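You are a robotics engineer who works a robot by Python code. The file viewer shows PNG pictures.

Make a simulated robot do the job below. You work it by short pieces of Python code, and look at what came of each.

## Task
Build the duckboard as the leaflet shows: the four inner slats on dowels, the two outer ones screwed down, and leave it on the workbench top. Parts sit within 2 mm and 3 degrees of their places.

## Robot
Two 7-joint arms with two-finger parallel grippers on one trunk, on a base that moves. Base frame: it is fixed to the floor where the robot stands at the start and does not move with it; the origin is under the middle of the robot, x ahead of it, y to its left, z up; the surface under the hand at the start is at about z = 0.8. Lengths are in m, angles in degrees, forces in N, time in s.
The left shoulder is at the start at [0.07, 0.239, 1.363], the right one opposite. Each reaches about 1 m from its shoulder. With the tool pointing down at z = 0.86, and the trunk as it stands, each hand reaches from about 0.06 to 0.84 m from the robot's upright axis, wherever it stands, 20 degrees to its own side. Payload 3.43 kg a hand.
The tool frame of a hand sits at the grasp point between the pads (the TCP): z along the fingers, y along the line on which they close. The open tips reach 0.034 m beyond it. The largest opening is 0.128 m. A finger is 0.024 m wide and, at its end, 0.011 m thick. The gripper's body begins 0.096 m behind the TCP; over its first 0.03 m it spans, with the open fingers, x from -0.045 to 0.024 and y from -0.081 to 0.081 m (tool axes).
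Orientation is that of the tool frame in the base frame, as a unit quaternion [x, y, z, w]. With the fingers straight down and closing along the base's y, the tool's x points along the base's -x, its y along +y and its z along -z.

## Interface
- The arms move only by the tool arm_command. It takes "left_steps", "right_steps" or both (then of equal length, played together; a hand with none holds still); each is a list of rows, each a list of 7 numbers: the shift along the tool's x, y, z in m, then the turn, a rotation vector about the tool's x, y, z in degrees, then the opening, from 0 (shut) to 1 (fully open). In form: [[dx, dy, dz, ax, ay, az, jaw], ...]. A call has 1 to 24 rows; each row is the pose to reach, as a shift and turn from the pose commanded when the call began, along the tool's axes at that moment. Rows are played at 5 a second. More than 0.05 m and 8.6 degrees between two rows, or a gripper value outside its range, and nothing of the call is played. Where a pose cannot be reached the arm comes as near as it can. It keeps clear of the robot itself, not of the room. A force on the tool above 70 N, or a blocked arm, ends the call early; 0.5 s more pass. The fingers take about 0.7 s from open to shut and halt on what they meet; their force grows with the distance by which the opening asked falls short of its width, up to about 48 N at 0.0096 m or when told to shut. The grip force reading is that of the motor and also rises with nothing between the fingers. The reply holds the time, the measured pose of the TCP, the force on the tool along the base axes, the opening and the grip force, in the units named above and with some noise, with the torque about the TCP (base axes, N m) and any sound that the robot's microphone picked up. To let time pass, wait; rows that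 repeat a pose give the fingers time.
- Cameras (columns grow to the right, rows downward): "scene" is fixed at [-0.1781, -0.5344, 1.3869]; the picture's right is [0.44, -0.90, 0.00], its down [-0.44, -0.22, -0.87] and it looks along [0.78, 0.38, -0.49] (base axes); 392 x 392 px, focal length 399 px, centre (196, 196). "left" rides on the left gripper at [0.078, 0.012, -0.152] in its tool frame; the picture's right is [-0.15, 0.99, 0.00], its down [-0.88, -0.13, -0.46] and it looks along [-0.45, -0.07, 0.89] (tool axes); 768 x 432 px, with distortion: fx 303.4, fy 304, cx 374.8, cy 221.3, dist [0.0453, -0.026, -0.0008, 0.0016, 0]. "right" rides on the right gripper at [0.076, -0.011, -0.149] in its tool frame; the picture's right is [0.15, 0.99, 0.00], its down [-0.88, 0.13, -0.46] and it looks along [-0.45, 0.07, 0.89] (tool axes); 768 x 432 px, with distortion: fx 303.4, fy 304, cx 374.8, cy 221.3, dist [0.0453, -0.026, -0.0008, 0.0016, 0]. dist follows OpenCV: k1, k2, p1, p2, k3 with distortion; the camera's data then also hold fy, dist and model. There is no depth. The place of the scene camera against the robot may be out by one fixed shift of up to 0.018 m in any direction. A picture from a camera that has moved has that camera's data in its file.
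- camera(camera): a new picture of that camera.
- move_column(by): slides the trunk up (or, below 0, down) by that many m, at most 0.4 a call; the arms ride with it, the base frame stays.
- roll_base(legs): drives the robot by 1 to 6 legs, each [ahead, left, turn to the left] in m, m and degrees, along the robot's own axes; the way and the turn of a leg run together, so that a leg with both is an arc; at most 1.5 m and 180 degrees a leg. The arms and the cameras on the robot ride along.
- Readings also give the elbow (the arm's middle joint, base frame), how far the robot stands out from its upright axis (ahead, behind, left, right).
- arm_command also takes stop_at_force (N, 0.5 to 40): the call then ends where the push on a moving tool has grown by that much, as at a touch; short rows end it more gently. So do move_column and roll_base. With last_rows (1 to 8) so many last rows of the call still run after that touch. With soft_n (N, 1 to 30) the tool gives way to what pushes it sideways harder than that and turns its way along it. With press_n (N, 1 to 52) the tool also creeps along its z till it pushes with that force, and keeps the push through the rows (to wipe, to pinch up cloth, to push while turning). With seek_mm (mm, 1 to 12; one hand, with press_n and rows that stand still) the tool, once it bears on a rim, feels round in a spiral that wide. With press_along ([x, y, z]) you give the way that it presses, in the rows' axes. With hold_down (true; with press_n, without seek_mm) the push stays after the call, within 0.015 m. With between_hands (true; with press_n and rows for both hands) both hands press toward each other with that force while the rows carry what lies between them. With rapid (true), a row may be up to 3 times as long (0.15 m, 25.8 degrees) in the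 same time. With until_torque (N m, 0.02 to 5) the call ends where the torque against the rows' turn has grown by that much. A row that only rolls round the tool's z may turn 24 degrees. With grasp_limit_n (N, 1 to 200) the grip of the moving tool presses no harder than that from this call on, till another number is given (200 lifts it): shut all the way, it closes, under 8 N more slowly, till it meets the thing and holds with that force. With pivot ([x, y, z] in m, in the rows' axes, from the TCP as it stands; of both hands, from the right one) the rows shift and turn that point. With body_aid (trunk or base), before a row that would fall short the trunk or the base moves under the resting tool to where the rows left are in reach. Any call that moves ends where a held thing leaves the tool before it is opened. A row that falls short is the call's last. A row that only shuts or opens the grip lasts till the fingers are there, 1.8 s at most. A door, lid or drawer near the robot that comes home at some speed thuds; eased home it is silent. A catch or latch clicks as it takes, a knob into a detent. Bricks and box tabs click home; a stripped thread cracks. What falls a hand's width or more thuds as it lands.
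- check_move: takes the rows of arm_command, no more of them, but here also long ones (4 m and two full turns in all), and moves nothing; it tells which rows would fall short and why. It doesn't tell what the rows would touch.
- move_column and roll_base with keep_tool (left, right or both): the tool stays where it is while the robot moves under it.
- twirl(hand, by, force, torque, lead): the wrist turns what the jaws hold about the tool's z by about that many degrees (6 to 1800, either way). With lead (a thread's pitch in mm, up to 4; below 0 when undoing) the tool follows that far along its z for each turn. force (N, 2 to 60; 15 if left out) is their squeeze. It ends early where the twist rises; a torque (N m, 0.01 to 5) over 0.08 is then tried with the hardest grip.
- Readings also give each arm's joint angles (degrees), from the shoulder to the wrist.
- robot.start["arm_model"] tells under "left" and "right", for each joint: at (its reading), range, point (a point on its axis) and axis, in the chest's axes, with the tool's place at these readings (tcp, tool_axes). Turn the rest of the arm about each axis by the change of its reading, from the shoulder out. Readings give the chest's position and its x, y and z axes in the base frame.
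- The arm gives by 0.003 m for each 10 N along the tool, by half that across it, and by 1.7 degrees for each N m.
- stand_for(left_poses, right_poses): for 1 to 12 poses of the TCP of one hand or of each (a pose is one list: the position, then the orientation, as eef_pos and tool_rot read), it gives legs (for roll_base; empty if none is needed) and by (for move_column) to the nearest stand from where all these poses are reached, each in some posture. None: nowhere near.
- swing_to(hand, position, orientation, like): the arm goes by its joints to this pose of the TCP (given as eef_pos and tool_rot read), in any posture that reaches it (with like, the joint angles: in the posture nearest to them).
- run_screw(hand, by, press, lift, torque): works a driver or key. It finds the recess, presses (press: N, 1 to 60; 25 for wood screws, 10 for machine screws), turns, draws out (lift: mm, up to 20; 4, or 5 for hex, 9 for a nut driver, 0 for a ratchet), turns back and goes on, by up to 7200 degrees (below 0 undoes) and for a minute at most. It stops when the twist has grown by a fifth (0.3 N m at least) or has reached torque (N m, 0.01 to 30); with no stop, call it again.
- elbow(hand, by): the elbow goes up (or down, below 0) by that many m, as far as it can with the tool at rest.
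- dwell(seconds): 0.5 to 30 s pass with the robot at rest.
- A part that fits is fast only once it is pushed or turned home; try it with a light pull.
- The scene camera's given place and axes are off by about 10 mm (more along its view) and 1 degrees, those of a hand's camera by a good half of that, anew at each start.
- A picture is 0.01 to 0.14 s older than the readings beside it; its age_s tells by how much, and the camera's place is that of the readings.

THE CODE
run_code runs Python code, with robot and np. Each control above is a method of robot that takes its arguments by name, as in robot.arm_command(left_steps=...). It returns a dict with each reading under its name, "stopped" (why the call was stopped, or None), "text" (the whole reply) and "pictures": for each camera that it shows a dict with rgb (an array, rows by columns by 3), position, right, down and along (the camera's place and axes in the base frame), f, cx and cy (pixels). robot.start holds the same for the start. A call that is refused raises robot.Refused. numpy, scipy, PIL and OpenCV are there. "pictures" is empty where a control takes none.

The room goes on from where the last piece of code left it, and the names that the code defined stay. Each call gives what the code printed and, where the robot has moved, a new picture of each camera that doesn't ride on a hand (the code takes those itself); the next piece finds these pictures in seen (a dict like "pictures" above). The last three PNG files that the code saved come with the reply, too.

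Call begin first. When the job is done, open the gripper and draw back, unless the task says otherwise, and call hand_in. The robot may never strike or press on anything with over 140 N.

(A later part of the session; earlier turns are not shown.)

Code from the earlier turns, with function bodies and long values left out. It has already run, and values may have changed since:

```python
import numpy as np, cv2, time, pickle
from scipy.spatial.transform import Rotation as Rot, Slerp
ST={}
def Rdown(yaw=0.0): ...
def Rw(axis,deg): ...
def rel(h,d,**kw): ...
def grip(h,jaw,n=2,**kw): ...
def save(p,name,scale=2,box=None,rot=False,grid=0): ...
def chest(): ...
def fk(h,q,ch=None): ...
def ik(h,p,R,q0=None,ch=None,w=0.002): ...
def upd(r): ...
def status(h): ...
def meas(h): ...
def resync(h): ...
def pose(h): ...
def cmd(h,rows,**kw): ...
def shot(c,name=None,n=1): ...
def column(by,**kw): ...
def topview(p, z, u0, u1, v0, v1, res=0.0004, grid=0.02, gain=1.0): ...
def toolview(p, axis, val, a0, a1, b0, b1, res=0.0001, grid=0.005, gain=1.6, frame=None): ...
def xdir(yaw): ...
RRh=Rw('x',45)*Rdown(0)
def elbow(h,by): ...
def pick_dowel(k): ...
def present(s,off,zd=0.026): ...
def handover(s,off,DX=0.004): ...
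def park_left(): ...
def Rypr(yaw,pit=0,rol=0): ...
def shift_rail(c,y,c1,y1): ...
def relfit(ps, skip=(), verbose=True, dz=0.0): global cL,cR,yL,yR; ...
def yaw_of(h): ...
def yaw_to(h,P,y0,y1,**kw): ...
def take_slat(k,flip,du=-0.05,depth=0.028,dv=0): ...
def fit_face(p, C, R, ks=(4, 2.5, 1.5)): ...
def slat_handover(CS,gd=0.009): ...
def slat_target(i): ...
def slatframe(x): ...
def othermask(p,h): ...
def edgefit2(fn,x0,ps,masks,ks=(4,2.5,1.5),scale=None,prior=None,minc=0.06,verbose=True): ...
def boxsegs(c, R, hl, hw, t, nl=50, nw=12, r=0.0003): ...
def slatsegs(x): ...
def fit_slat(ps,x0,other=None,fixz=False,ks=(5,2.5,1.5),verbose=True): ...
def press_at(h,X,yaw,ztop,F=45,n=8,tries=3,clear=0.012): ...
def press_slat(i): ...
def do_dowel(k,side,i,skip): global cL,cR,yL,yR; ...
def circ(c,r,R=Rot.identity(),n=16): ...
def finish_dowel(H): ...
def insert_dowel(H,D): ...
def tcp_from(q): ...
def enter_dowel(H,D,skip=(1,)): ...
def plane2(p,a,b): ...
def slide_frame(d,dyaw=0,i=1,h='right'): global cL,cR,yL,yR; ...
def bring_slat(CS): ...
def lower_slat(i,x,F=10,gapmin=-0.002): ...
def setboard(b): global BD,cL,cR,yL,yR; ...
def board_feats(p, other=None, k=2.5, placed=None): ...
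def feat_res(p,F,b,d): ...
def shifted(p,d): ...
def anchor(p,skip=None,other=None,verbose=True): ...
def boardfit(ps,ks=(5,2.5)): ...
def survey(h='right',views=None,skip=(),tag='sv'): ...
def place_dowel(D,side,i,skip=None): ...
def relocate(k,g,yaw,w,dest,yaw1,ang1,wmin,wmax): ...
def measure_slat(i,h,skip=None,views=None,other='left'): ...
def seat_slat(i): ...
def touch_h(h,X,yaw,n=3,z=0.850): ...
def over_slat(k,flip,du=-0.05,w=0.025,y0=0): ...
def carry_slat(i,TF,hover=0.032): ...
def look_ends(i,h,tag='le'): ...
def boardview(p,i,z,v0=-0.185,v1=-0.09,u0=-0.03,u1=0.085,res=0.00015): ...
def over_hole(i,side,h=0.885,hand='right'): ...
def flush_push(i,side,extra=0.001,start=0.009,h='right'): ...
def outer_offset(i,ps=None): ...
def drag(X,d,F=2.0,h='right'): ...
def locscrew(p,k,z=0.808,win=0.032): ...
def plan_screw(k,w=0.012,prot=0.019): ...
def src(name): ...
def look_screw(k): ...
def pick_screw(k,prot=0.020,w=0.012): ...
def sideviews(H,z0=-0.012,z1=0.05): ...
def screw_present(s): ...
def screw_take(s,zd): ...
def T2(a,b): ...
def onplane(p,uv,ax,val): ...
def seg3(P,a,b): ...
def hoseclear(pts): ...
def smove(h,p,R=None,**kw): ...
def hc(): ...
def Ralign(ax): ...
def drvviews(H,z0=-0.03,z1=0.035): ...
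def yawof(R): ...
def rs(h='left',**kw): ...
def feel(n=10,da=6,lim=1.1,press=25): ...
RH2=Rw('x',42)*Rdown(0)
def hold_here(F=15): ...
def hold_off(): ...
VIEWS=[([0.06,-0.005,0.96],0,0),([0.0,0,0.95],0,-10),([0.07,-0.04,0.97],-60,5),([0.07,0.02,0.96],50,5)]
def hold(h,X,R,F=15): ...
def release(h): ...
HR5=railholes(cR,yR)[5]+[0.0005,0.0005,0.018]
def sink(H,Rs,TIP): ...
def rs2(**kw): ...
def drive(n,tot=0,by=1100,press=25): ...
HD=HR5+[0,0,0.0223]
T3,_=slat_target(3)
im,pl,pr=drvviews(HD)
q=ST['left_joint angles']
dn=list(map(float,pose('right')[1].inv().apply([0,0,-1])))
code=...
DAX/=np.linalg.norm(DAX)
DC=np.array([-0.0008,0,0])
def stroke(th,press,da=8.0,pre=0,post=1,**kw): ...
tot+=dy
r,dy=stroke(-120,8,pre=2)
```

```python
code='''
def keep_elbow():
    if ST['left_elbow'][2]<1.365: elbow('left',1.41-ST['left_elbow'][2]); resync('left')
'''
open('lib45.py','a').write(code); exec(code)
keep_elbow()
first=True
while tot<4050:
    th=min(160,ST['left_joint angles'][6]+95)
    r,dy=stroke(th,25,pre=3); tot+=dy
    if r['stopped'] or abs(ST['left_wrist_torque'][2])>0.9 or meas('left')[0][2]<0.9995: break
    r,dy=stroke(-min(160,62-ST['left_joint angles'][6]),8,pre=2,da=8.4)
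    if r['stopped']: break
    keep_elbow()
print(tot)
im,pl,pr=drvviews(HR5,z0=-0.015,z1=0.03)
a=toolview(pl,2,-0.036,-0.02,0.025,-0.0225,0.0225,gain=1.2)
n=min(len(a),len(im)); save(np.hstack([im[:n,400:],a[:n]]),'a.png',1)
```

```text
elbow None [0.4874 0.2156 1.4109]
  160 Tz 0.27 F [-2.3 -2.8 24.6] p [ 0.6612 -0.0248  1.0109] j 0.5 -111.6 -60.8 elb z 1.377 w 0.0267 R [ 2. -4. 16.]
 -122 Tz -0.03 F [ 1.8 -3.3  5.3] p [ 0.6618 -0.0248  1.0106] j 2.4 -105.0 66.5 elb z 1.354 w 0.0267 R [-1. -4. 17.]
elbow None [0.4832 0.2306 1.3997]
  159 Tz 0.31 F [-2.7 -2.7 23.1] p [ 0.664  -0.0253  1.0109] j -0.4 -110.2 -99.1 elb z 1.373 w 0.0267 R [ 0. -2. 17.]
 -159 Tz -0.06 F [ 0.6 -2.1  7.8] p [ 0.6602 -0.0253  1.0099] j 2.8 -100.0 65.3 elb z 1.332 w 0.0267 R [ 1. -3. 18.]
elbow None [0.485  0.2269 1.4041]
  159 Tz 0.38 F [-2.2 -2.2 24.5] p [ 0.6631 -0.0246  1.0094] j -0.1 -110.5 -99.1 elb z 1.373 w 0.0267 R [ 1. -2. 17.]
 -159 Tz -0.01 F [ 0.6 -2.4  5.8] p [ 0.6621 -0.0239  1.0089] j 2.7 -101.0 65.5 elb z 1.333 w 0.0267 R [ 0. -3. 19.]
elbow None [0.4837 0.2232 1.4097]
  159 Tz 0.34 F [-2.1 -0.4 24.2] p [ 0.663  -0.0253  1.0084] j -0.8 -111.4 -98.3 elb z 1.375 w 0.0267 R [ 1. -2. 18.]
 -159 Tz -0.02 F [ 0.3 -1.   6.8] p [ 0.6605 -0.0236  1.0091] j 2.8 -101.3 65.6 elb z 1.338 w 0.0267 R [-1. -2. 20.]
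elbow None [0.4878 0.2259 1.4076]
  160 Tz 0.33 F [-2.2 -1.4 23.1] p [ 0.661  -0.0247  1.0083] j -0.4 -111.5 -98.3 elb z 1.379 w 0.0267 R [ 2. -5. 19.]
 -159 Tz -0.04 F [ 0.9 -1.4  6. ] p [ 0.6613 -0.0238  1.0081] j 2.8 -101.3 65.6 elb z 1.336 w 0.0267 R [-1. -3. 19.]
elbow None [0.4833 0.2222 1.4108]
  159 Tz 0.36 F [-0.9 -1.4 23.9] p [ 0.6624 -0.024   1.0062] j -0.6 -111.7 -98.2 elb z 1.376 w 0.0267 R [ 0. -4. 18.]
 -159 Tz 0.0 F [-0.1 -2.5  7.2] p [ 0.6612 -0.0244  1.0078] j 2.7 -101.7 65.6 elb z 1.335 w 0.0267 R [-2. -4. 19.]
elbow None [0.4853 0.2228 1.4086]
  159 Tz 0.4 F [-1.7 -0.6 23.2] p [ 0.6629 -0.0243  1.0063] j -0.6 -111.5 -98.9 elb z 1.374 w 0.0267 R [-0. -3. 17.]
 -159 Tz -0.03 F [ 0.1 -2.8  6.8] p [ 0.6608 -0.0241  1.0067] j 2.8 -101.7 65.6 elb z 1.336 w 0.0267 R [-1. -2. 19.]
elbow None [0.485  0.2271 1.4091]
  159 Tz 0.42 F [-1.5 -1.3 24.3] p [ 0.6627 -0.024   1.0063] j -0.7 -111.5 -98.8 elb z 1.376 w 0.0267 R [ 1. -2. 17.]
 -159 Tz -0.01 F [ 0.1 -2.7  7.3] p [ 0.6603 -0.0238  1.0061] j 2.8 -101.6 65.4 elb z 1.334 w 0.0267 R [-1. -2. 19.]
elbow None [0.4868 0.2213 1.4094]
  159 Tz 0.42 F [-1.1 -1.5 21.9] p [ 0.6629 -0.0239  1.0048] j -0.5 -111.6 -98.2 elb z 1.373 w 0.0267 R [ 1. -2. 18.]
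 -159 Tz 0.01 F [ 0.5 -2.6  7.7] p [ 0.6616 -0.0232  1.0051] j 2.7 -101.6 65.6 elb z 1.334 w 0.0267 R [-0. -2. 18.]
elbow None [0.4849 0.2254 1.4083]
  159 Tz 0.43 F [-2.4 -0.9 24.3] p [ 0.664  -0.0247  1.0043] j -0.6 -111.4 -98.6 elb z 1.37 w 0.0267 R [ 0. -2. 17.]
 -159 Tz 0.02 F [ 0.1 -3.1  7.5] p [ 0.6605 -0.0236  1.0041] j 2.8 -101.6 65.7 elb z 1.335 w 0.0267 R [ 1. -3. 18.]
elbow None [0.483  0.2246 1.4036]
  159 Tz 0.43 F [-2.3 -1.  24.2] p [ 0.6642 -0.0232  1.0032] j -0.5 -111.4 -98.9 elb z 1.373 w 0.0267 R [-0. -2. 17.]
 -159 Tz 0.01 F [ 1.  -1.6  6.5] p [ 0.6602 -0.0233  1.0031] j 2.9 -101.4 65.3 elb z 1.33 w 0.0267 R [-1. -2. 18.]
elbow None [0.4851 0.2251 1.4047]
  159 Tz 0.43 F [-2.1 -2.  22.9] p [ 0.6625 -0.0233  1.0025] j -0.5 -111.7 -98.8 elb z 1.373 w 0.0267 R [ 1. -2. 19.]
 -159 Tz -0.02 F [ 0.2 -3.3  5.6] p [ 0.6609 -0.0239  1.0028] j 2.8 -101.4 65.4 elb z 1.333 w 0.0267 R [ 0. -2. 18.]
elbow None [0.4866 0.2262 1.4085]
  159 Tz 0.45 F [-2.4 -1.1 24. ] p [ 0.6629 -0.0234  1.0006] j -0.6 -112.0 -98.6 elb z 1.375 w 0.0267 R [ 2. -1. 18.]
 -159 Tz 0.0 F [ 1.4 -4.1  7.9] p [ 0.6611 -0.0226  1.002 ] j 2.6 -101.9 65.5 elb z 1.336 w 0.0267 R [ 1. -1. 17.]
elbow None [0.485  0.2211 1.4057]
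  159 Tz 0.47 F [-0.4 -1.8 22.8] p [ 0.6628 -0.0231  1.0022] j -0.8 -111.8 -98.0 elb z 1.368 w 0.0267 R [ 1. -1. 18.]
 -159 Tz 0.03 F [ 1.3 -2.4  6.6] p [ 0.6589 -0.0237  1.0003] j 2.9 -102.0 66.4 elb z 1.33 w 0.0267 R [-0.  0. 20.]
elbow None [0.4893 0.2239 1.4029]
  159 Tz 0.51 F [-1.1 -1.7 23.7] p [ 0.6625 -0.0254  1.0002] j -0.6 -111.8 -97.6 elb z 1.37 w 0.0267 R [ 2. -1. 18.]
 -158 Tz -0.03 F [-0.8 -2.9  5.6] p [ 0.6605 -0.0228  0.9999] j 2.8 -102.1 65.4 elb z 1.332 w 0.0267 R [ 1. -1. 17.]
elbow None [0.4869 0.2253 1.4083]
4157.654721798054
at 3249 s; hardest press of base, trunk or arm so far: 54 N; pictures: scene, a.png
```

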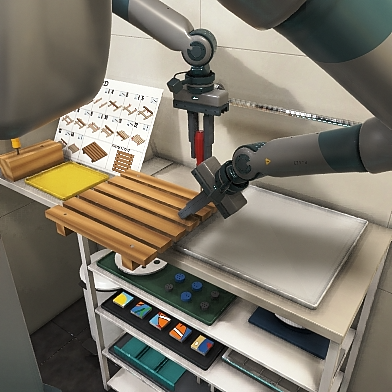

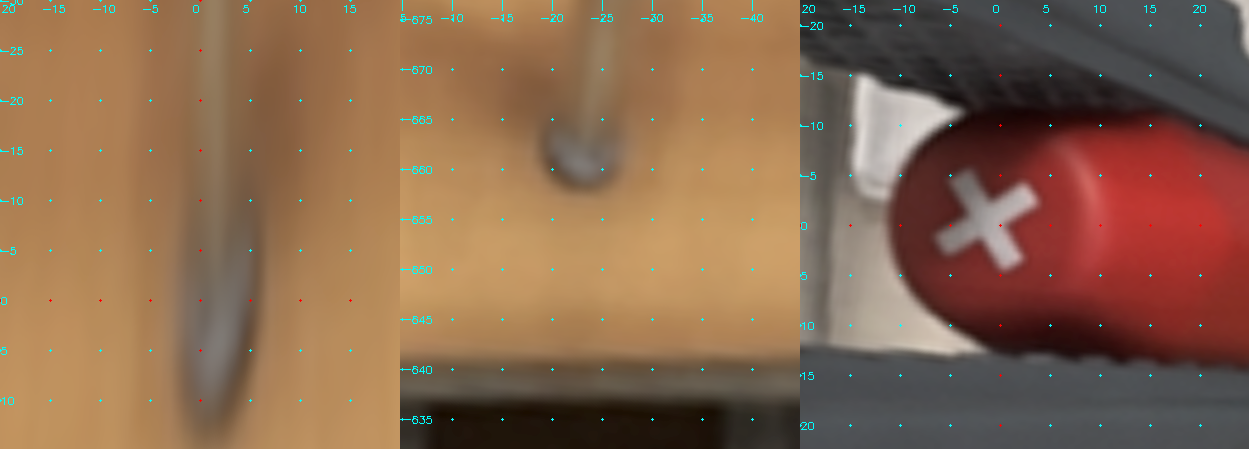

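```python
code='''
def seat(tot,maxdeg=700,lim=0.88,step=16):
    t0=tot; log=[]
    while tot-t0<maxdeg:
        if ST['left_joint angles'][6]<-95:
            stroke(-159,8,pre=2,da=8.4); keep_elbow(); cmd('left',[[0,0,0,0,0,0,0]]*5,press_n=27,press_along=[float(x) for x in DAX])
        T=log[-1][1] if log else 0
        r,dy=stroke(step if T<0.66 else 6,27,da=4 if T<0.66 else 2,post=2); tot+=dy; T=ST['left_wrist_torque'][2]; log.append((round(tot),T))
        if r['stopped'] or T>lim: break
    return tot,log
'''
open('lib45.py','a').write(code); exec(code)
cmd('left',[[0,0,0,0,0,0,0]]*5,press_n=27,press_along=[float(x) for x in DAX])
import io,contextlib
buf=io.StringIO()
with contextlib.redirect_stdout(buf): tot,log=seat(tot)
print([(a,round(b,2)) for a,b in log]); print(buf.getvalue()[-900:])
stroke(-5,10,da=2.5)
```

```text
[(4173, np.float64(0.53)), (4188, np.float64(0.49)), (4204, np.float64(0.52)), (4220, np.float64(0.51)), (4237, np.float64(0.52)), (4253, np.float64(0.52)), (4269, np.float64(0.48)), (4285, np.float64(0.5)), (4300, np.float64(0.58)), (4316, np.float64(0.53)), (4331, np.float64(0.5)), (4347, np.float64(0.54)), (4363, np.float64(0.55)), (4379, np.float64(0.55)), (4395, np.float64(0.5)), (4411, np.float64(0.57)), (4427, np.float64(0.52)), (4443, np.float64(0.52)), (4459, np.float64(0.58)), (4475, np.float64(0.54)), (4490, np.float64(0.54)), (4507, np.float64(0.53)), (4522, np.float64(0.53)), (4538, np.float64(0.53)), (4554, np.float64(0.53)), (4570, np.float64(0.55)), (4586, np.float64(0.55)), (4603, np.float64(0.53)), (4618, np.float64(0.67)), (4624, np.float64(0.76)), (4630, np.float64(0.95))]
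.6629 -0.0222  0.9975] j -0.2 -116.6 -1.2 elb z 1.389 w 0.0268 R [ 3. -0. 17.]
   16 Tz 0.53 F [-0.9 -1.3 26.2] p [ 0.6611 -0.0229  0.9976] j 0.3 -115.9 -17.4 elb z 1.387 w 0.0268 R [ 2.  1. 18.]
   16 Tz 0.55 F [-1.5 -1.5 25.8] p [ 0.6616 -0.0224  0.998 ] j 0.2 -114.9 -34.9 elb z 1.379 w 0.0268 R [ 2. -0. 17.]
   16 Tz 0.55 F [-0.8 -1.4 26.9] p [ 0.6618 -0.0228  0.9979] j 0.0 -114.1 -51.4 elb z 1.375 w 0.0268 R [ 2.  0. 18.]
   16 Tz 0.53 F [-1.3 -0.8 26.3] p [ 0.6617 -0.0219  0.9978] j 0.3 -113.2 -68.2 elb z 1.376 w 0.0268 R [ 0.  0. 19.]
   15 Tz 0.67 F [-0.4 -2.2 27.1] p [ 0.663  -0.0223  0.9984] j -0.1 -112.5 -84.1 elb z 1.37 w 0.0268 R [ 1. -0. 19.]
    6 Tz 0.76 F [ 0.  -1.4 25.7] p [ 0.6626 -0.0224  0.9983] j -0.5 -112.4 -90.3 elb z 1.372 w 0.0268 R [ 1. -1. 19.]
    5 Tz 0.95 F [ 0.1 -1.  25.3] p [ 0.6636 -0.0244  0.9984] j -0.7 -112.3 -95.7 elb z 1.371 w 0.0268 R [ 2. -1. 18.]

   -3 Tz 0.0 F [ 1.  -2.9 10.6] p [ 0.6622 -0.0234  0.9982] j -0.3 -112.2 -91.7 elb z 1.37 w 0.0268 R [ 0.  0. 16.]
at 3310 s; hardest press of base, trunk or arm so far: 54 N; pictures: scene
```

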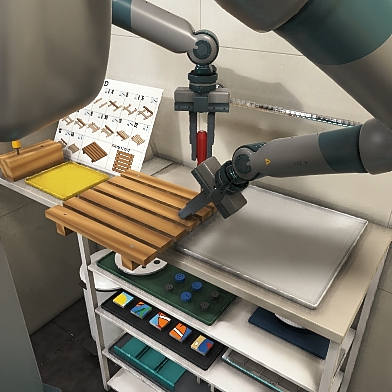

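```python
P,R=pose('left'); smove('left',P+[0,0,0.035],R,step=0.005)
release('right')
smove('right',[0.56,-0.12,0.96],RH2,jaw=0.5); smove('right',[0.58,-0.09,0.935],Rw('x',58)*Rdown(0),jaw=0.6,hold=2); status('right')
smove('left',[0.62,0.06,1.06],Rdown(-70)); keep_elbow()
DV=[]
for yaw in (-90,0):
    smove('left',[0.58,0.06,1.035],Rdown(yaw),hold=3)
    q=shot('right','dv%d'%yaw,n=3); DV.append((q,pose('left')))
ql=shot('left','dvl',n=2)
ims=[toolview(q,1,0,-0.02,0.02,0.04,0.165,res=0.00015,gain=1.1,frame=(P[0],Rdown(0))) for q,P in DV]+[toolview(ql,0,0,-0.02,0.02,0.04,0.165,res=0.00015,gain=1.1)]
save(np.hstack(ims),'a.png',1.1); status('left')
```

```text
move off by 0.0045 0.7
right p [ 0.5798 -0.0901  0.935 ] z [ 0.001  0.847 -0.531] y [-0.002  0.531  0.847] F [ 0.4 -0.2  0.1] T [-0.01  0.01  0.01] w 0.077 gf 0.0 q [40.9, 52.3, -86.3, 103.6, -73.0, 13.2, -153.8] elb [ 0.484 -0.572  1.229] t 3317.3
left p [0.5802 0.0602 1.0343] z [-0.     0.004 -1.   ] y [-0.     1.     0.004] F [-0.2  0.4 -1.1] T [-0.02 -0.    0.01] w 0.0268 gf 48.1 q [85.2, 15.8, -110.4, 101.2, 80.3, -70.1, 70.9] elb [0.443 0.345 1.392] t 3326.2
at 3326 s; hardest press of base, trunk or arm so far: 54 N; pictures: scene, a.png
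```

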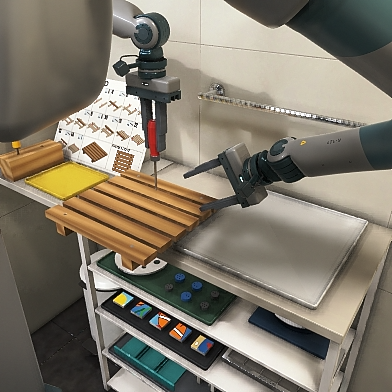

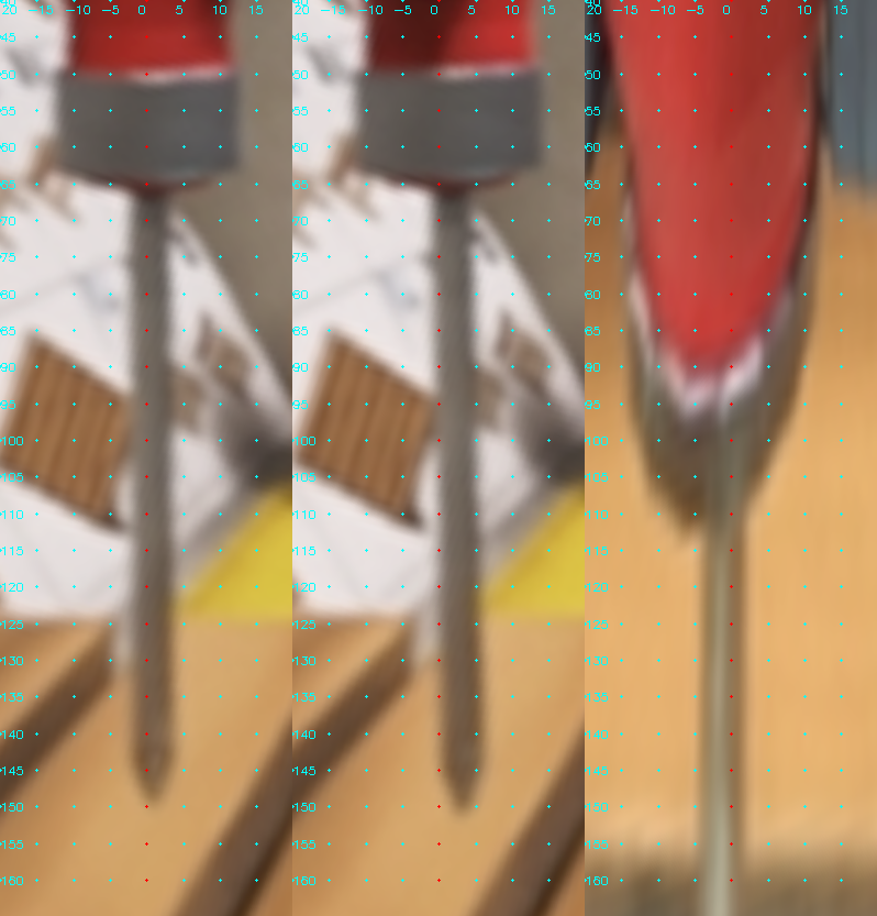

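```python
DTIP=np.array([0.003,-0.0008,0.152])
smove('left',[0.58,0.25,1.08],Rdown(30)); smove('left',[0.59,0.44,1.08],Rdown(60)); print(hc())
if ST['left_elbow'][2]<1.42: elbow('left',0.05); resync('left')
smove('right',[0.56,0.03,1.02],Rw('z',5)*Rw('x',65)*Rdown(0),jaw=1.0); smove('right',[0.60,0.20,1.0],Rw('z',5)*Rw('x',65)*Rdown(0),jaw=1.0,hold=2); status('right')
RDv=Rdown(60)*Rot.from_euler('y',-1.1,degrees=True)
HB=np.array([0.610,0.597,0.868])
smove('left',HB+[0,-0.02,0.04]-RDv.apply(DTIP),RDv,hold=2)
smove('left',HB+[0,0,0.010]-RDv.apply(DTIP),RDv,step=0.01,hold=3); print(hc()); status('left')
im,pl,pr=drvviews(HB); save(im,'a.png',1.2)
```

```text
(np.float64(0.121), np.float64(0.098))
right p [0.5998 0.2002 0.9995] z [-0.077  0.904 -0.422] y [-0.037  0.42   0.907] F [-0.8 -0.3  0.6] T [ 0.01  0.01 -0.02] w 0.1279 gf 0.0 q [54.1, 20.2, -89.4, 84.9, -87.2, 13.7, -129.4] elb [ 0.562 -0.335  1.202] t 3336.6
(np.float64(0.075), np.float64(0.047))
left p [0.6093 0.5981 1.0301] z [ 0.009  0.015 -1.   ] y [-0.866  0.5   -0.   ] F [ 0.1  0.  -0.8] T [-0.03 -0.01  0.01] w 0.0268 gf 48.0 q [81.7, 43.6, -106.9, 49.6, 99.5, -68.0, 48.1] elb [0.301 0.492 1.388] t 3340.4
at 3341 s; hardest press of base, trunk or arm so far: 54 N; pictures: scene, a.png
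```

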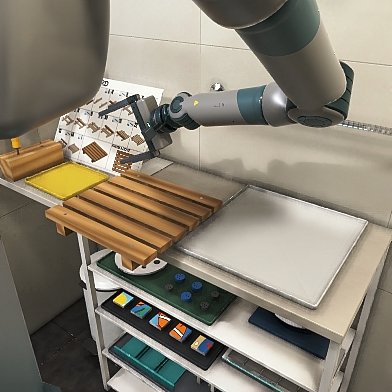

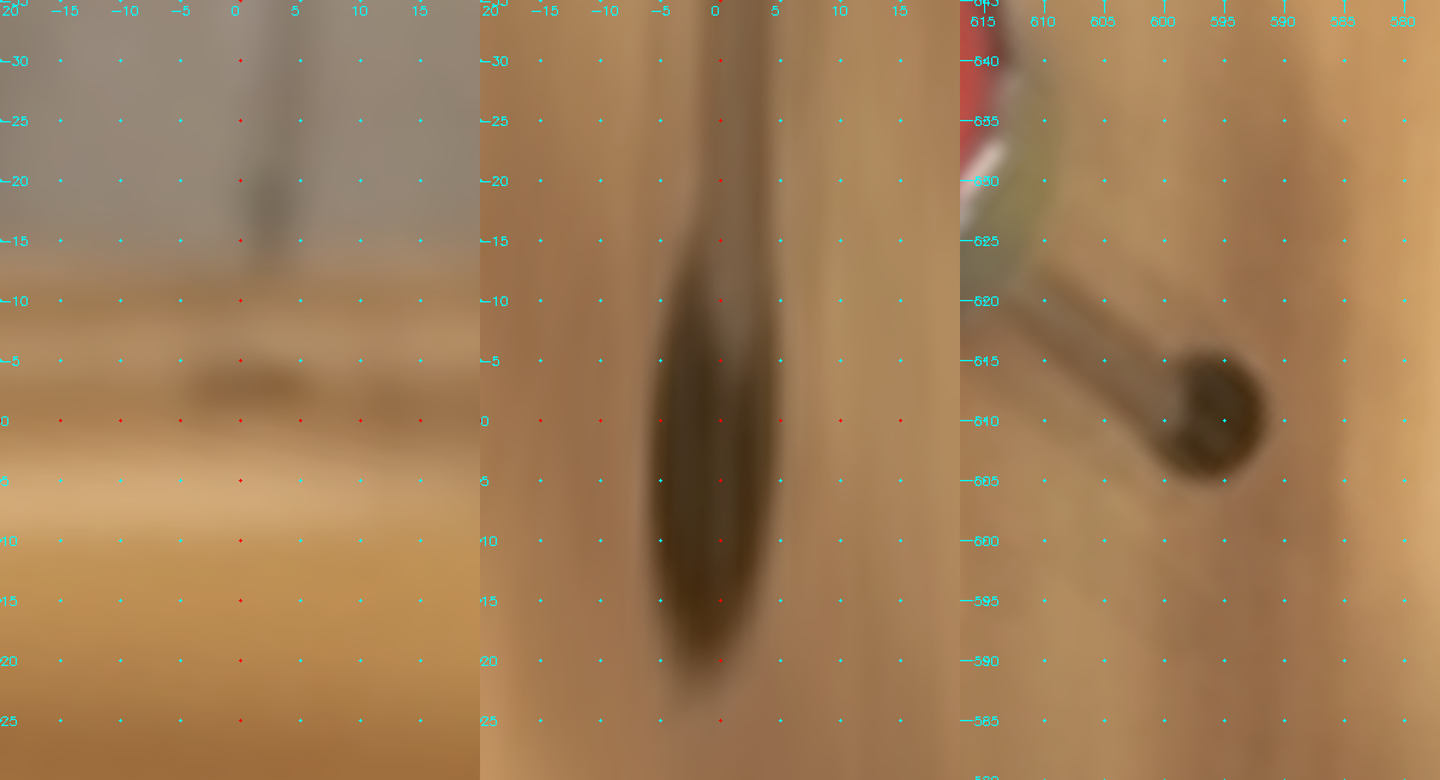

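```python
rel('left',[0.0014,-0.001,-0.003],step=0.003,hold=2)
P,R=pose('left')
r=smove('left',P+[0,0,-0.025],R,step=0.002,stop_at_force=3)
if r['stopped']: status('left'); raise Exception('touch')
r=smove('left',P+[0,0,-0.061],R,step=0.003,stop_at_force=4)
if not r['stopped']: r=smove('left',P+[0,0,-0.078],R,step=0.001,stop_at_force=3)
status('left'); tz=(meas('left')[0]+R.apply(DTIP))[2]; print('tip z',tz,hc())
if tz<0.809:
    grip('left',0.40,n=4)
    r=smove('left',pose('left')[0]+[0,0,0.105],pose('left')[1],step=0.008,stop_at_force=4,hold=2); status('left')
    q=shot('left','drv9',n=2); save(q,'a.png',1.3); pr=shot('right','wall3',n=2); save(pr,'b.png',1.5)
```

```text
STOPPED left stopped in row 13 (left hand): the force on the tool changed by as much as was asked; the commanded pose now lies on the row's line, as far along as the tool got
left p [0.611  0.5957 0.9559] z [ 0.006  0.016 -1.   ] y [-0.865  0.501  0.003] F [0.5 0.9 1.4] T [0.09 0.02 0.01] w 0.0267 gf 47.9 q [73.4, 38.2, -103.7, 38.7, 99.9, -64.1, 42.9] elb [0.324 0.465 1.333] t 3351.8
tip z 0.8038712061471751 (np.float64(0.038), np.float64(0.063))
left p [0.611  0.5962 1.0615] z [ 0.006  0.016 -1.   ] y [-0.865  0.501  0.003] F [-0.5 -0.2 -0.3] T [-0.01  0.04 -0.04] w 0.0516 gf 0.1 q [84.8, 45.1, -105.9, 52.8, 98.2, -71.5, 50.0] elb [0.291 0.499 1.403] t 3357.8
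at 3359 s; hardest press of base, trunk or arm so far: 54 N; pictures: scene, a.png, b.png
```

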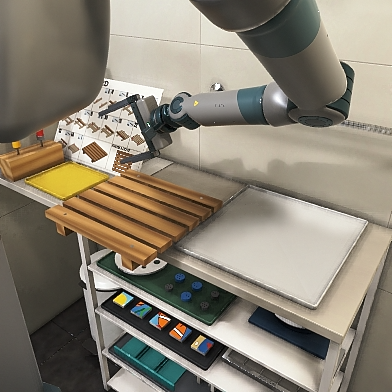

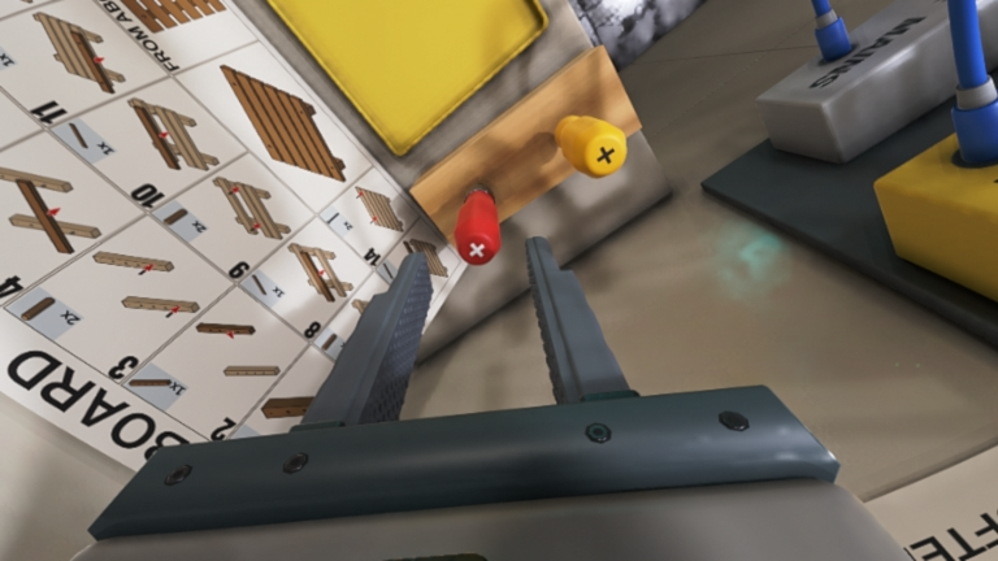

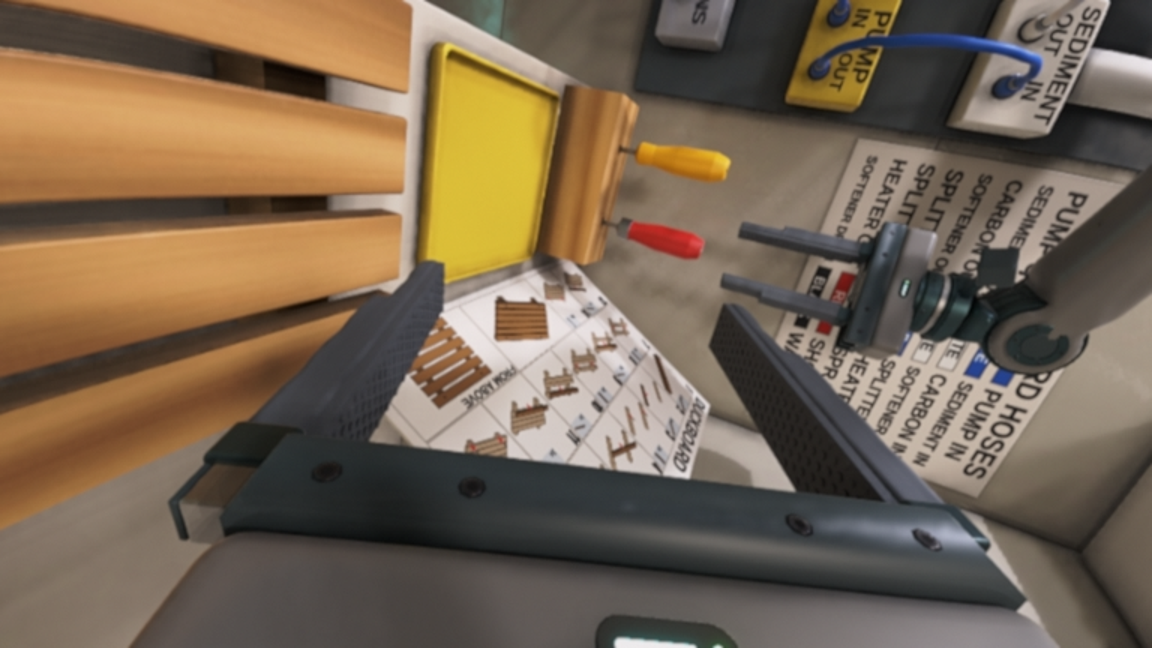

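```python
smove('left',[0.59,0.44,1.07],Rdown(45)); smove('left',[0.56,0.40,1.05],Rdown(0))
smove('right',[0.56,0.05,1.05],RRh); smove('right',[0.56,-0.02,1.03],Rdown(0))
column(-0.06); PLACED=[1,4,2,3,0,5]
ps=survey(views=VIEWS)
smove('right',[0.66,0.0,1.02],Rdown(0),hold=2); pa=shot('right','fin1',n=2)
smove('right',[0.66,-0.23,1.04],Rdown(0),hold=2); pb=shot('right','fin2',n=2)
save(topview(pb,0.812,0.42,0.90,-0.48,0.05,0.0005,0.02),'a.png',1)
save(topview(pa,0.80,0.60,0.90,-0.12,0.34,0.0004,0.02),'b.png',1)
```

```text
None [ 0.0747 -0.1095  1.3951]
board [ 0.528   0.0927 -0.0756] [(0, 117), (0, 121), (0, 117), (0, 120)] med 0.4
at 3386 s; hardest press of base, trunk or arm so far: 54 N; pictures: scene, a.png, b.png
```

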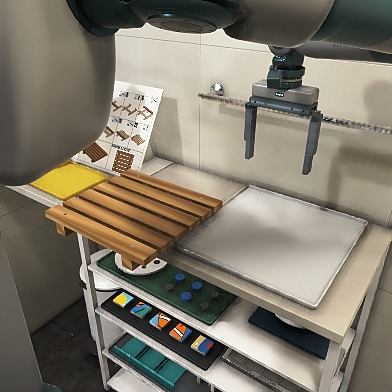

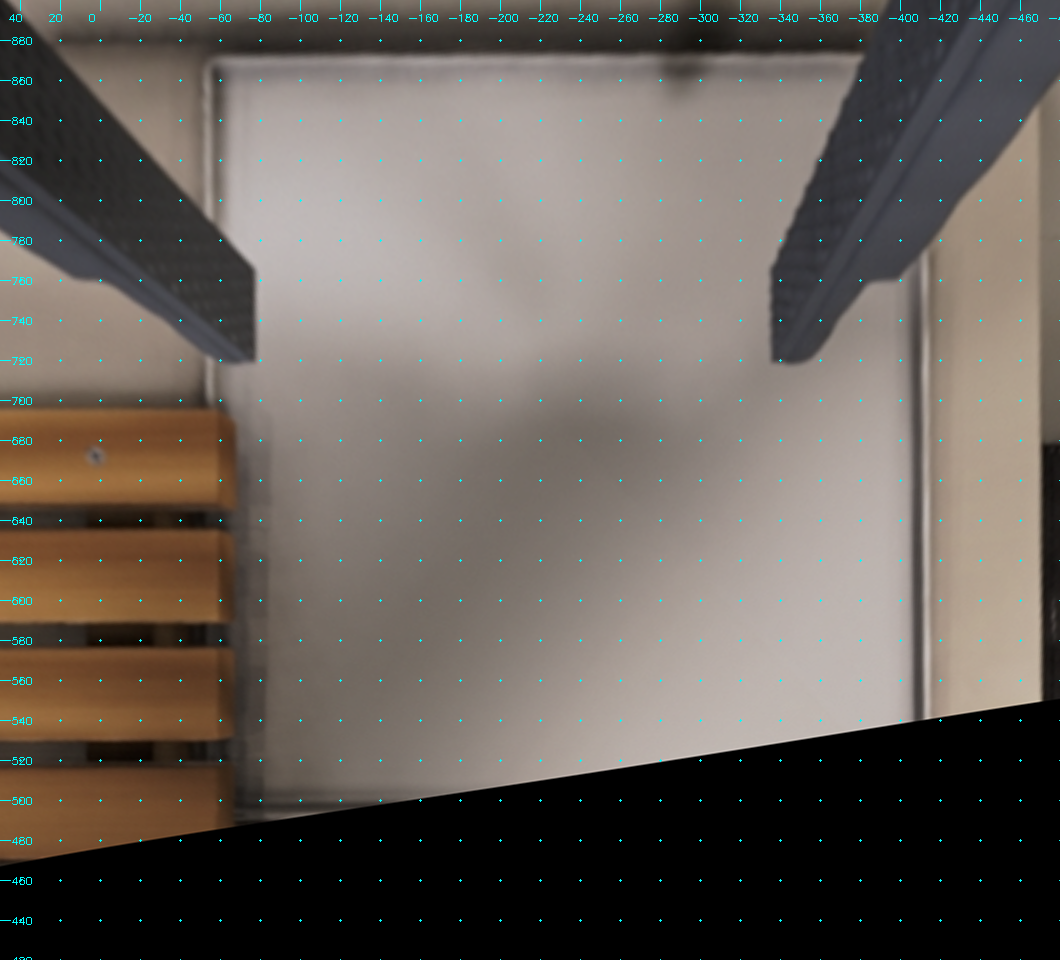

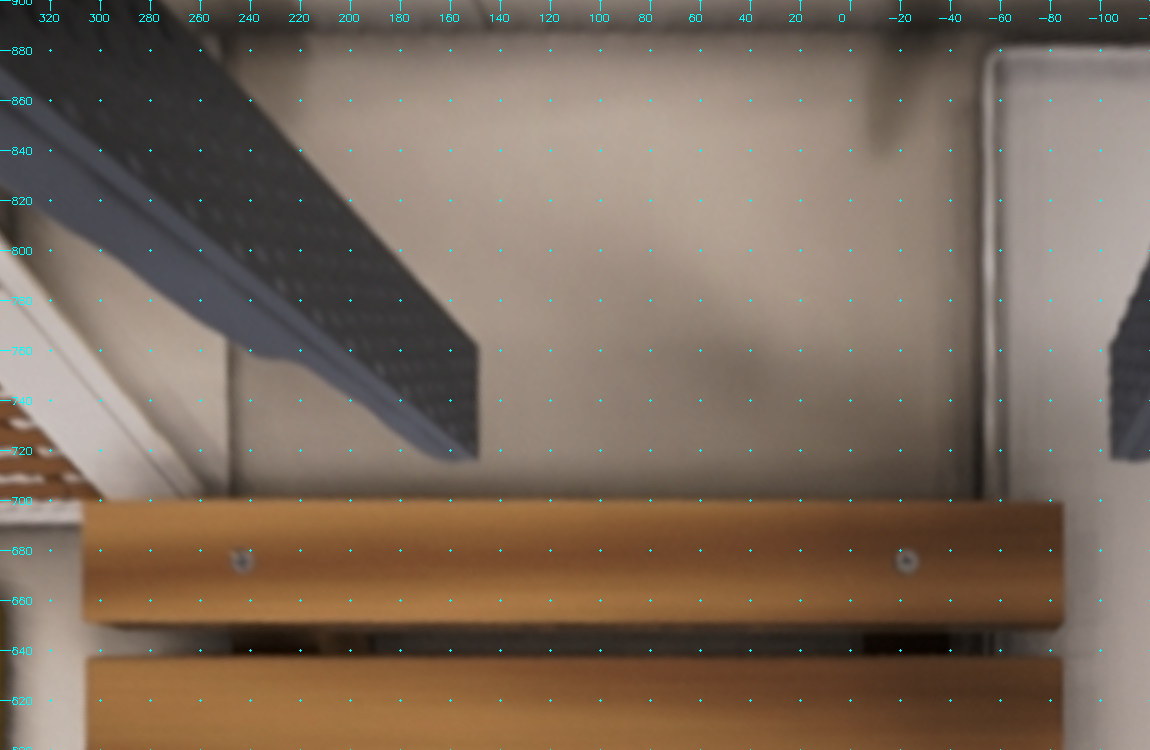

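```python
Rt=Rdown(-90)
smove('right',[0.68,-0.22,0.95],Rt,jaw=0.9); smove('right',[0.68,-0.22,0.848],Rt,step=0.015,hold=2)
r=smove('right',[0.68,-0.22,0.834],Rt,step=0.001,stop_at_force=2); status('right')
r=cmd('right',[[0,0,0,0,0,0,0.9]]*6,press_n=7); status('right')
d=Rt.inv().apply([0,-0.001,0])
r=cmd('right',[list(d*k)+[0,0,0,0.9] for k in (1,2,3,4,5,6,7,8,8)],press_n=7); status('right')
p=shot('right','tr1',n=2); save(topview(p,0.812,0.48,0.88,-0.48,0.0,0.0005,0.02),'a.png',1)
```

```text
STOPPED right stopped in row 12 (right hand): the force on the tool changed by as much as was asked; the commanded pose now lies on the row's line, as far along as the tool got
right p [ 0.6811 -0.222   0.84  ] z [ 0.    -0.003 -1.   ] y [ 1.    -0.004  0.   ] F [-0.3  0.1  1.2] T [ 0.01 -0.01  0.  ] w 0.115 gf 0.0 q [51.8, 44.3, -82.7, 93.9, -119.3, 72.6, -20.5] elb [ 0.535 -0.506  1.194] t 3393.9
right p [ 0.6812 -0.222   0.8399] z [ 0.  0. -1.] y [ 1.    -0.004  0.   ] F [-2.7 -1.6  6.5] T [0.03 0.12 0.03] w 0.115 gf 0.1 q [51.8, 44.3, -82.6, 93.6, -119.2, 72.5, -20.7] elb [ 0.535 -0.506  1.194] t 3395.3
right p [ 0.6817 -0.2268  0.8406] z [-0.002  0.001 -1.   ] y [ 1.    -0.004 -0.002] F [1.4 2.8 6.2] T [ 0.04  0.08 -0.06] w 0.1149 gf 0.1 q [51.6, 45.0, -82.5, 93.8, -119.0, 72.1, -21.0] elb [ 0.538 -0.513  1.193] t 3397.4
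at 3398 s; hardest press of base, trunk or arm so far: 54 N; pictures: scene, a.png
```

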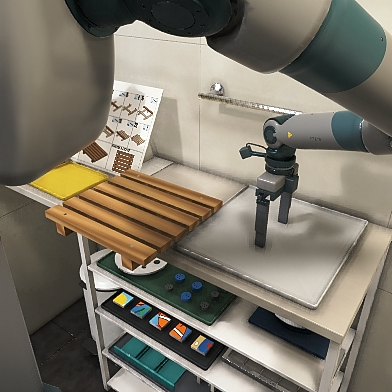

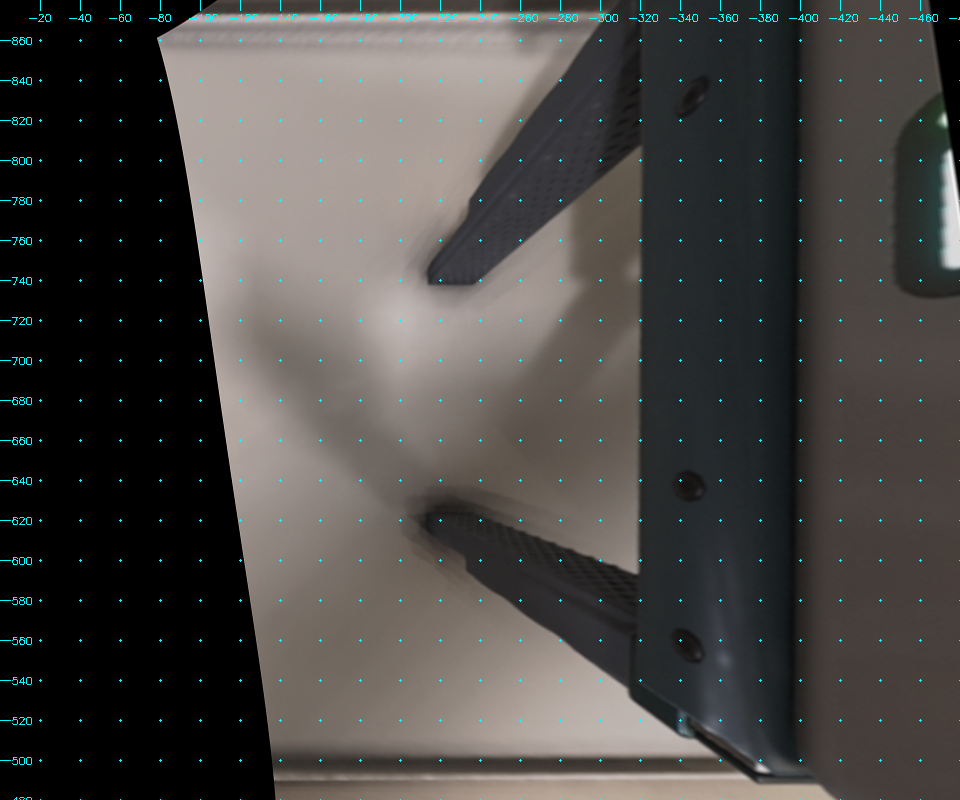

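```python
r=cmd('right',[list(d*k)+[0,0,0,0.9] for k in list(range(1,15))+[14]],press_n=7); status('right')
cmd('right',[[0,0,-0.002*k,0,0,0,0.9] for k in (1,2,3,5,8)]); resync('right'); rel('right',[0,0,0.08],step=0.02)
smove('right',[0.66,-0.23,1.04],Rdown(0),jaw=1.0,hold=2); pb=shot('right','fin3',n=2)
save(topview(pb,0.812,0.42,0.90,-0.48,0.05,0.0005,0.02),'a.png',1)
```

```text
right p [ 0.6804 -0.2411  0.8397] z [ 0.  0. -1.] y [ 1.    -0.004  0.   ] F [-0.9  3.8  6.5] T [ 0.01 -0.01  0.09] w 0.1149 gf 0.1 q [51.2, 46.6, -82.4, 94.5, -118.8, 71.5, -21.9] elb [ 0.531 -0.525  1.199] t 3401.3
at 3408 s; hardest press of base, trunk or arm so far: 54 N; pictures: scene, a.png
```

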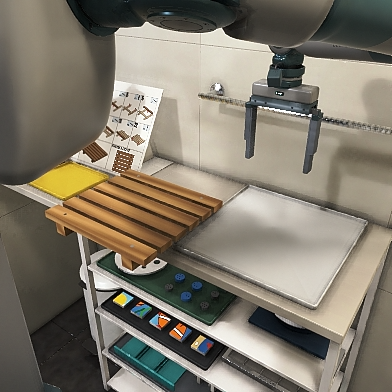

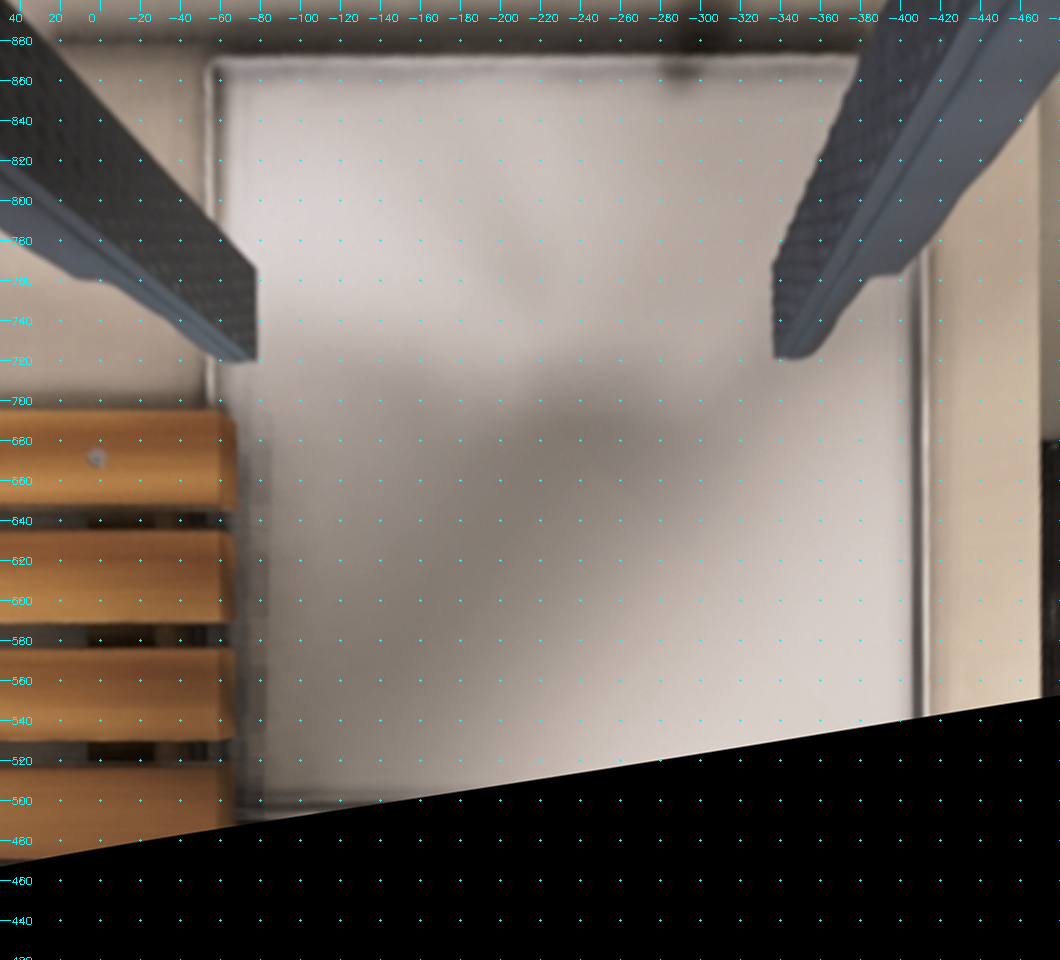

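```python
smove('right',[0.712,-0.03,0.95],Rdown(0),jaw=0.0); smove('right',[0.712,-0.03,0.87],Rdown(0),step=0.015,hold=2)
r=smove('right',[0.712,-0.03,0.8375],Rdown(0),step=0.004,stop_at_force=2.5); status('right')
if not r['stopped']:
    r=smove('right',[0.712,-0.063,0.8375],Rdown(0),step=0.001,stop_at_force=8); status('right')
```

```text
right p [ 0.7117 -0.03    0.8375] z [-0.001 -0.001 -1.   ] y [ 0.002  1.    -0.001] F [-1.3  0.6  0.2] T [0.   0.   0.03] w 0.0004 gf 34.0 q [60.4, 19.9, -89.8, 71.9, -114.2, 72.5, -106.9] elb [ 0.586 -0.328  1.191] t 3414.3
right p [ 0.7118 -0.0625  0.8376] z [-0.     0.004 -1.   ] y [0.001 1.    0.004] F [ 0.1  4.3 -0.8] T [ 0.11  0.01 -0.02] w 0.0004 gf 34.0 q [60.0, 24.5, -89.7, 76.5, -114.4, 71.3, -107.1] elb [ 0.583 -0.359  1.194] t 3421.9
at 3422 s; hardest press of base, trunk or arm so far: 54 N; pictures: scene
```

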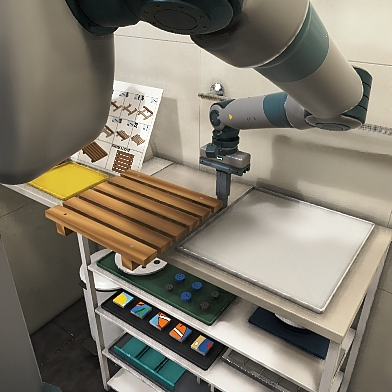

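```python
rel('right',[0,0.006,0.003],step=0.003); rel('right',[0,0,0.08],step=0.02)
smove('right',[0.62,-0.23,1.06],Rdown(0),jaw=1.0,hold=2); pb=shot('right','fin3',n=2)
smove('right',[0.70,-0.10,1.06],Rdown(0),jaw=1.0,hold=2); pa=shot('right','fin4',n=2)
save(topview(pb,0.812,0.42,0.90,-0.48,0.05,0.0005,0.02),'a.png',1); save(topview(pa,0.812,0.52,0.90,-0.48,0.05,0.0005,0.02),'b.png',1)
```

```text
at 3430 s; hardest press of base, trunk or arm so far: 54 N; pictures: scene, a.png, b.png
```

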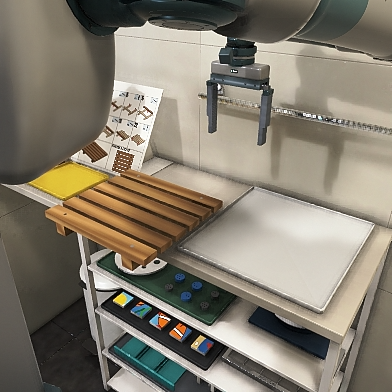

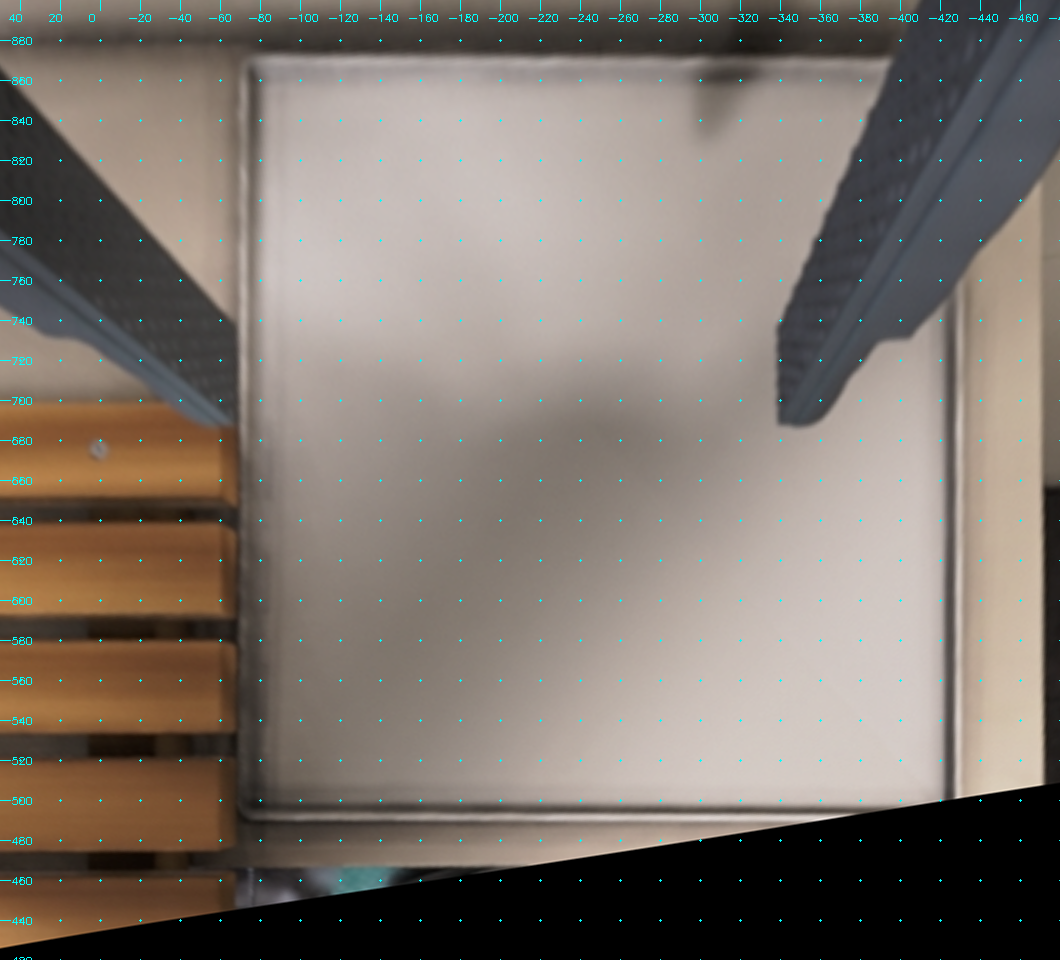

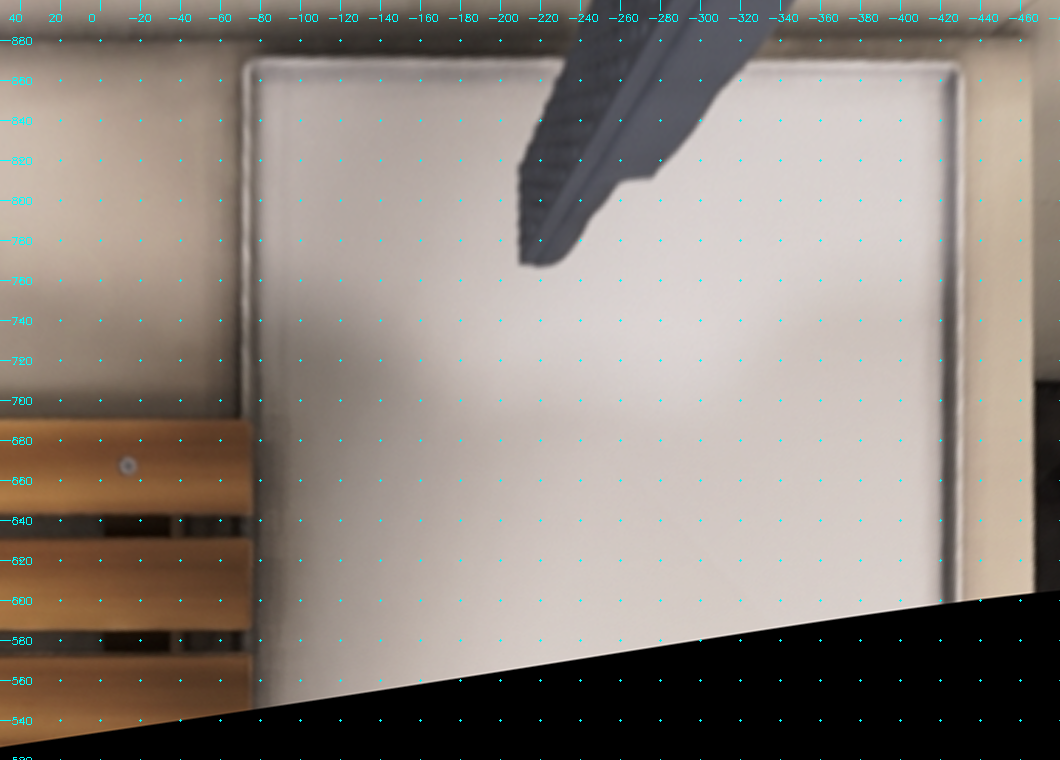

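```python
smove('right',[0.58,-0.15,1.0],Rdown(0))
vL=BD[1]+0.170
smove('left',[0.55,0.33,0.97],Rdown(-45),jaw=1.0); smove('left',[BD[0],vL+0.020,0.93],Rdown(-90),jaw=1.0,hold=2); print(hc())
r=smove('left',[BD[0],vL+0.020,0.871],Rdown(-90),step=0.008,stop_at_force=3)
if r['stopped']: raise Exception('touch')
r=smove('left',[BD[0],0.2395+0.012-0.0008,0.871],Rdown(-90),step=0.002,stop_at_force=10,hold=2); status('left')
rel('left',[0,0.008,0],step=0.004); rel('left',[0,0,0.07],step=0.015)
smove('left',[0.55,0.38,0.98],Rdown(-30))
setboard([BD[0],0.0695,0.0]); ps=survey(views=VIEWS)
for h in ('left','right'):
    for yaw in (0,-180):
        for u in (0.355,0.465):
            q,e,ea,pts=ik(h,np.array([u,0.0695,0.871]),Rdown(yaw)); print(h,yaw,u,q.round(0),round(e,4),pts[3].round(2))
```

```text
(np.float64(0.065), np.float64(0.125))
left p [0.5282 0.2513 0.8709] z [-0.001  0.001 -1.   ] y [ 1.    -0.    -0.001] F [-1.3  3.5  0.8] T [ 0.09 -0.03 -0.05] w 0.1279 gf 0.1 q [75.3, 36.7, -114.9, 99.2, 70.1, -59.9, -36.4] elb [0.331 0.462 1.289] t 3443.1
board [0.5276 0.0717 0.104 ] [(0, 121), (0, 123), (0, 114), (0, 131)] med 0.46
left 0 0.355 [  51.   30. -101.  126.   45.  -88.   84.] 0.0 [0.3  0.4  1.14]
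left 0 0.465 [  61.   24. -102.  111.   56.  -79.   76.] 0.0 [0.36 0.38 1.19]
left -180 0.355 [  81.   13. -138.  126.   48.  -58.  -67.] 0.0 [0.44 0.33 1.3 ]
left -180 0.465 [  83.   13. -132.  111.   64.  -54.  -89.] 0.0 [0.44 0.33 1.32]
right 0 0.355 [  42.    5.  -90.  109. -137.  100.  -64.] 0.0 [ 0.48 -0.24  1.07]
right 0 0.465 [  50.   10.  -88.  100. -130.   92.  -74.] 0.0 [ 0.53 -0.26  1.12]
right -180 0.355 [  93.  -22. -146.  117. -137.   41. -171.] 0.0166 [ 0.53 -0.03  1.39]
right -180 0.465 [  93.  -12. -146.  114. -143.   42. -171.] 0.0323 [ 0.57 -0.09  1.39]
at 3460 s; hardest press of base, trunk or arm so far: 54 N; pictures: scene
```

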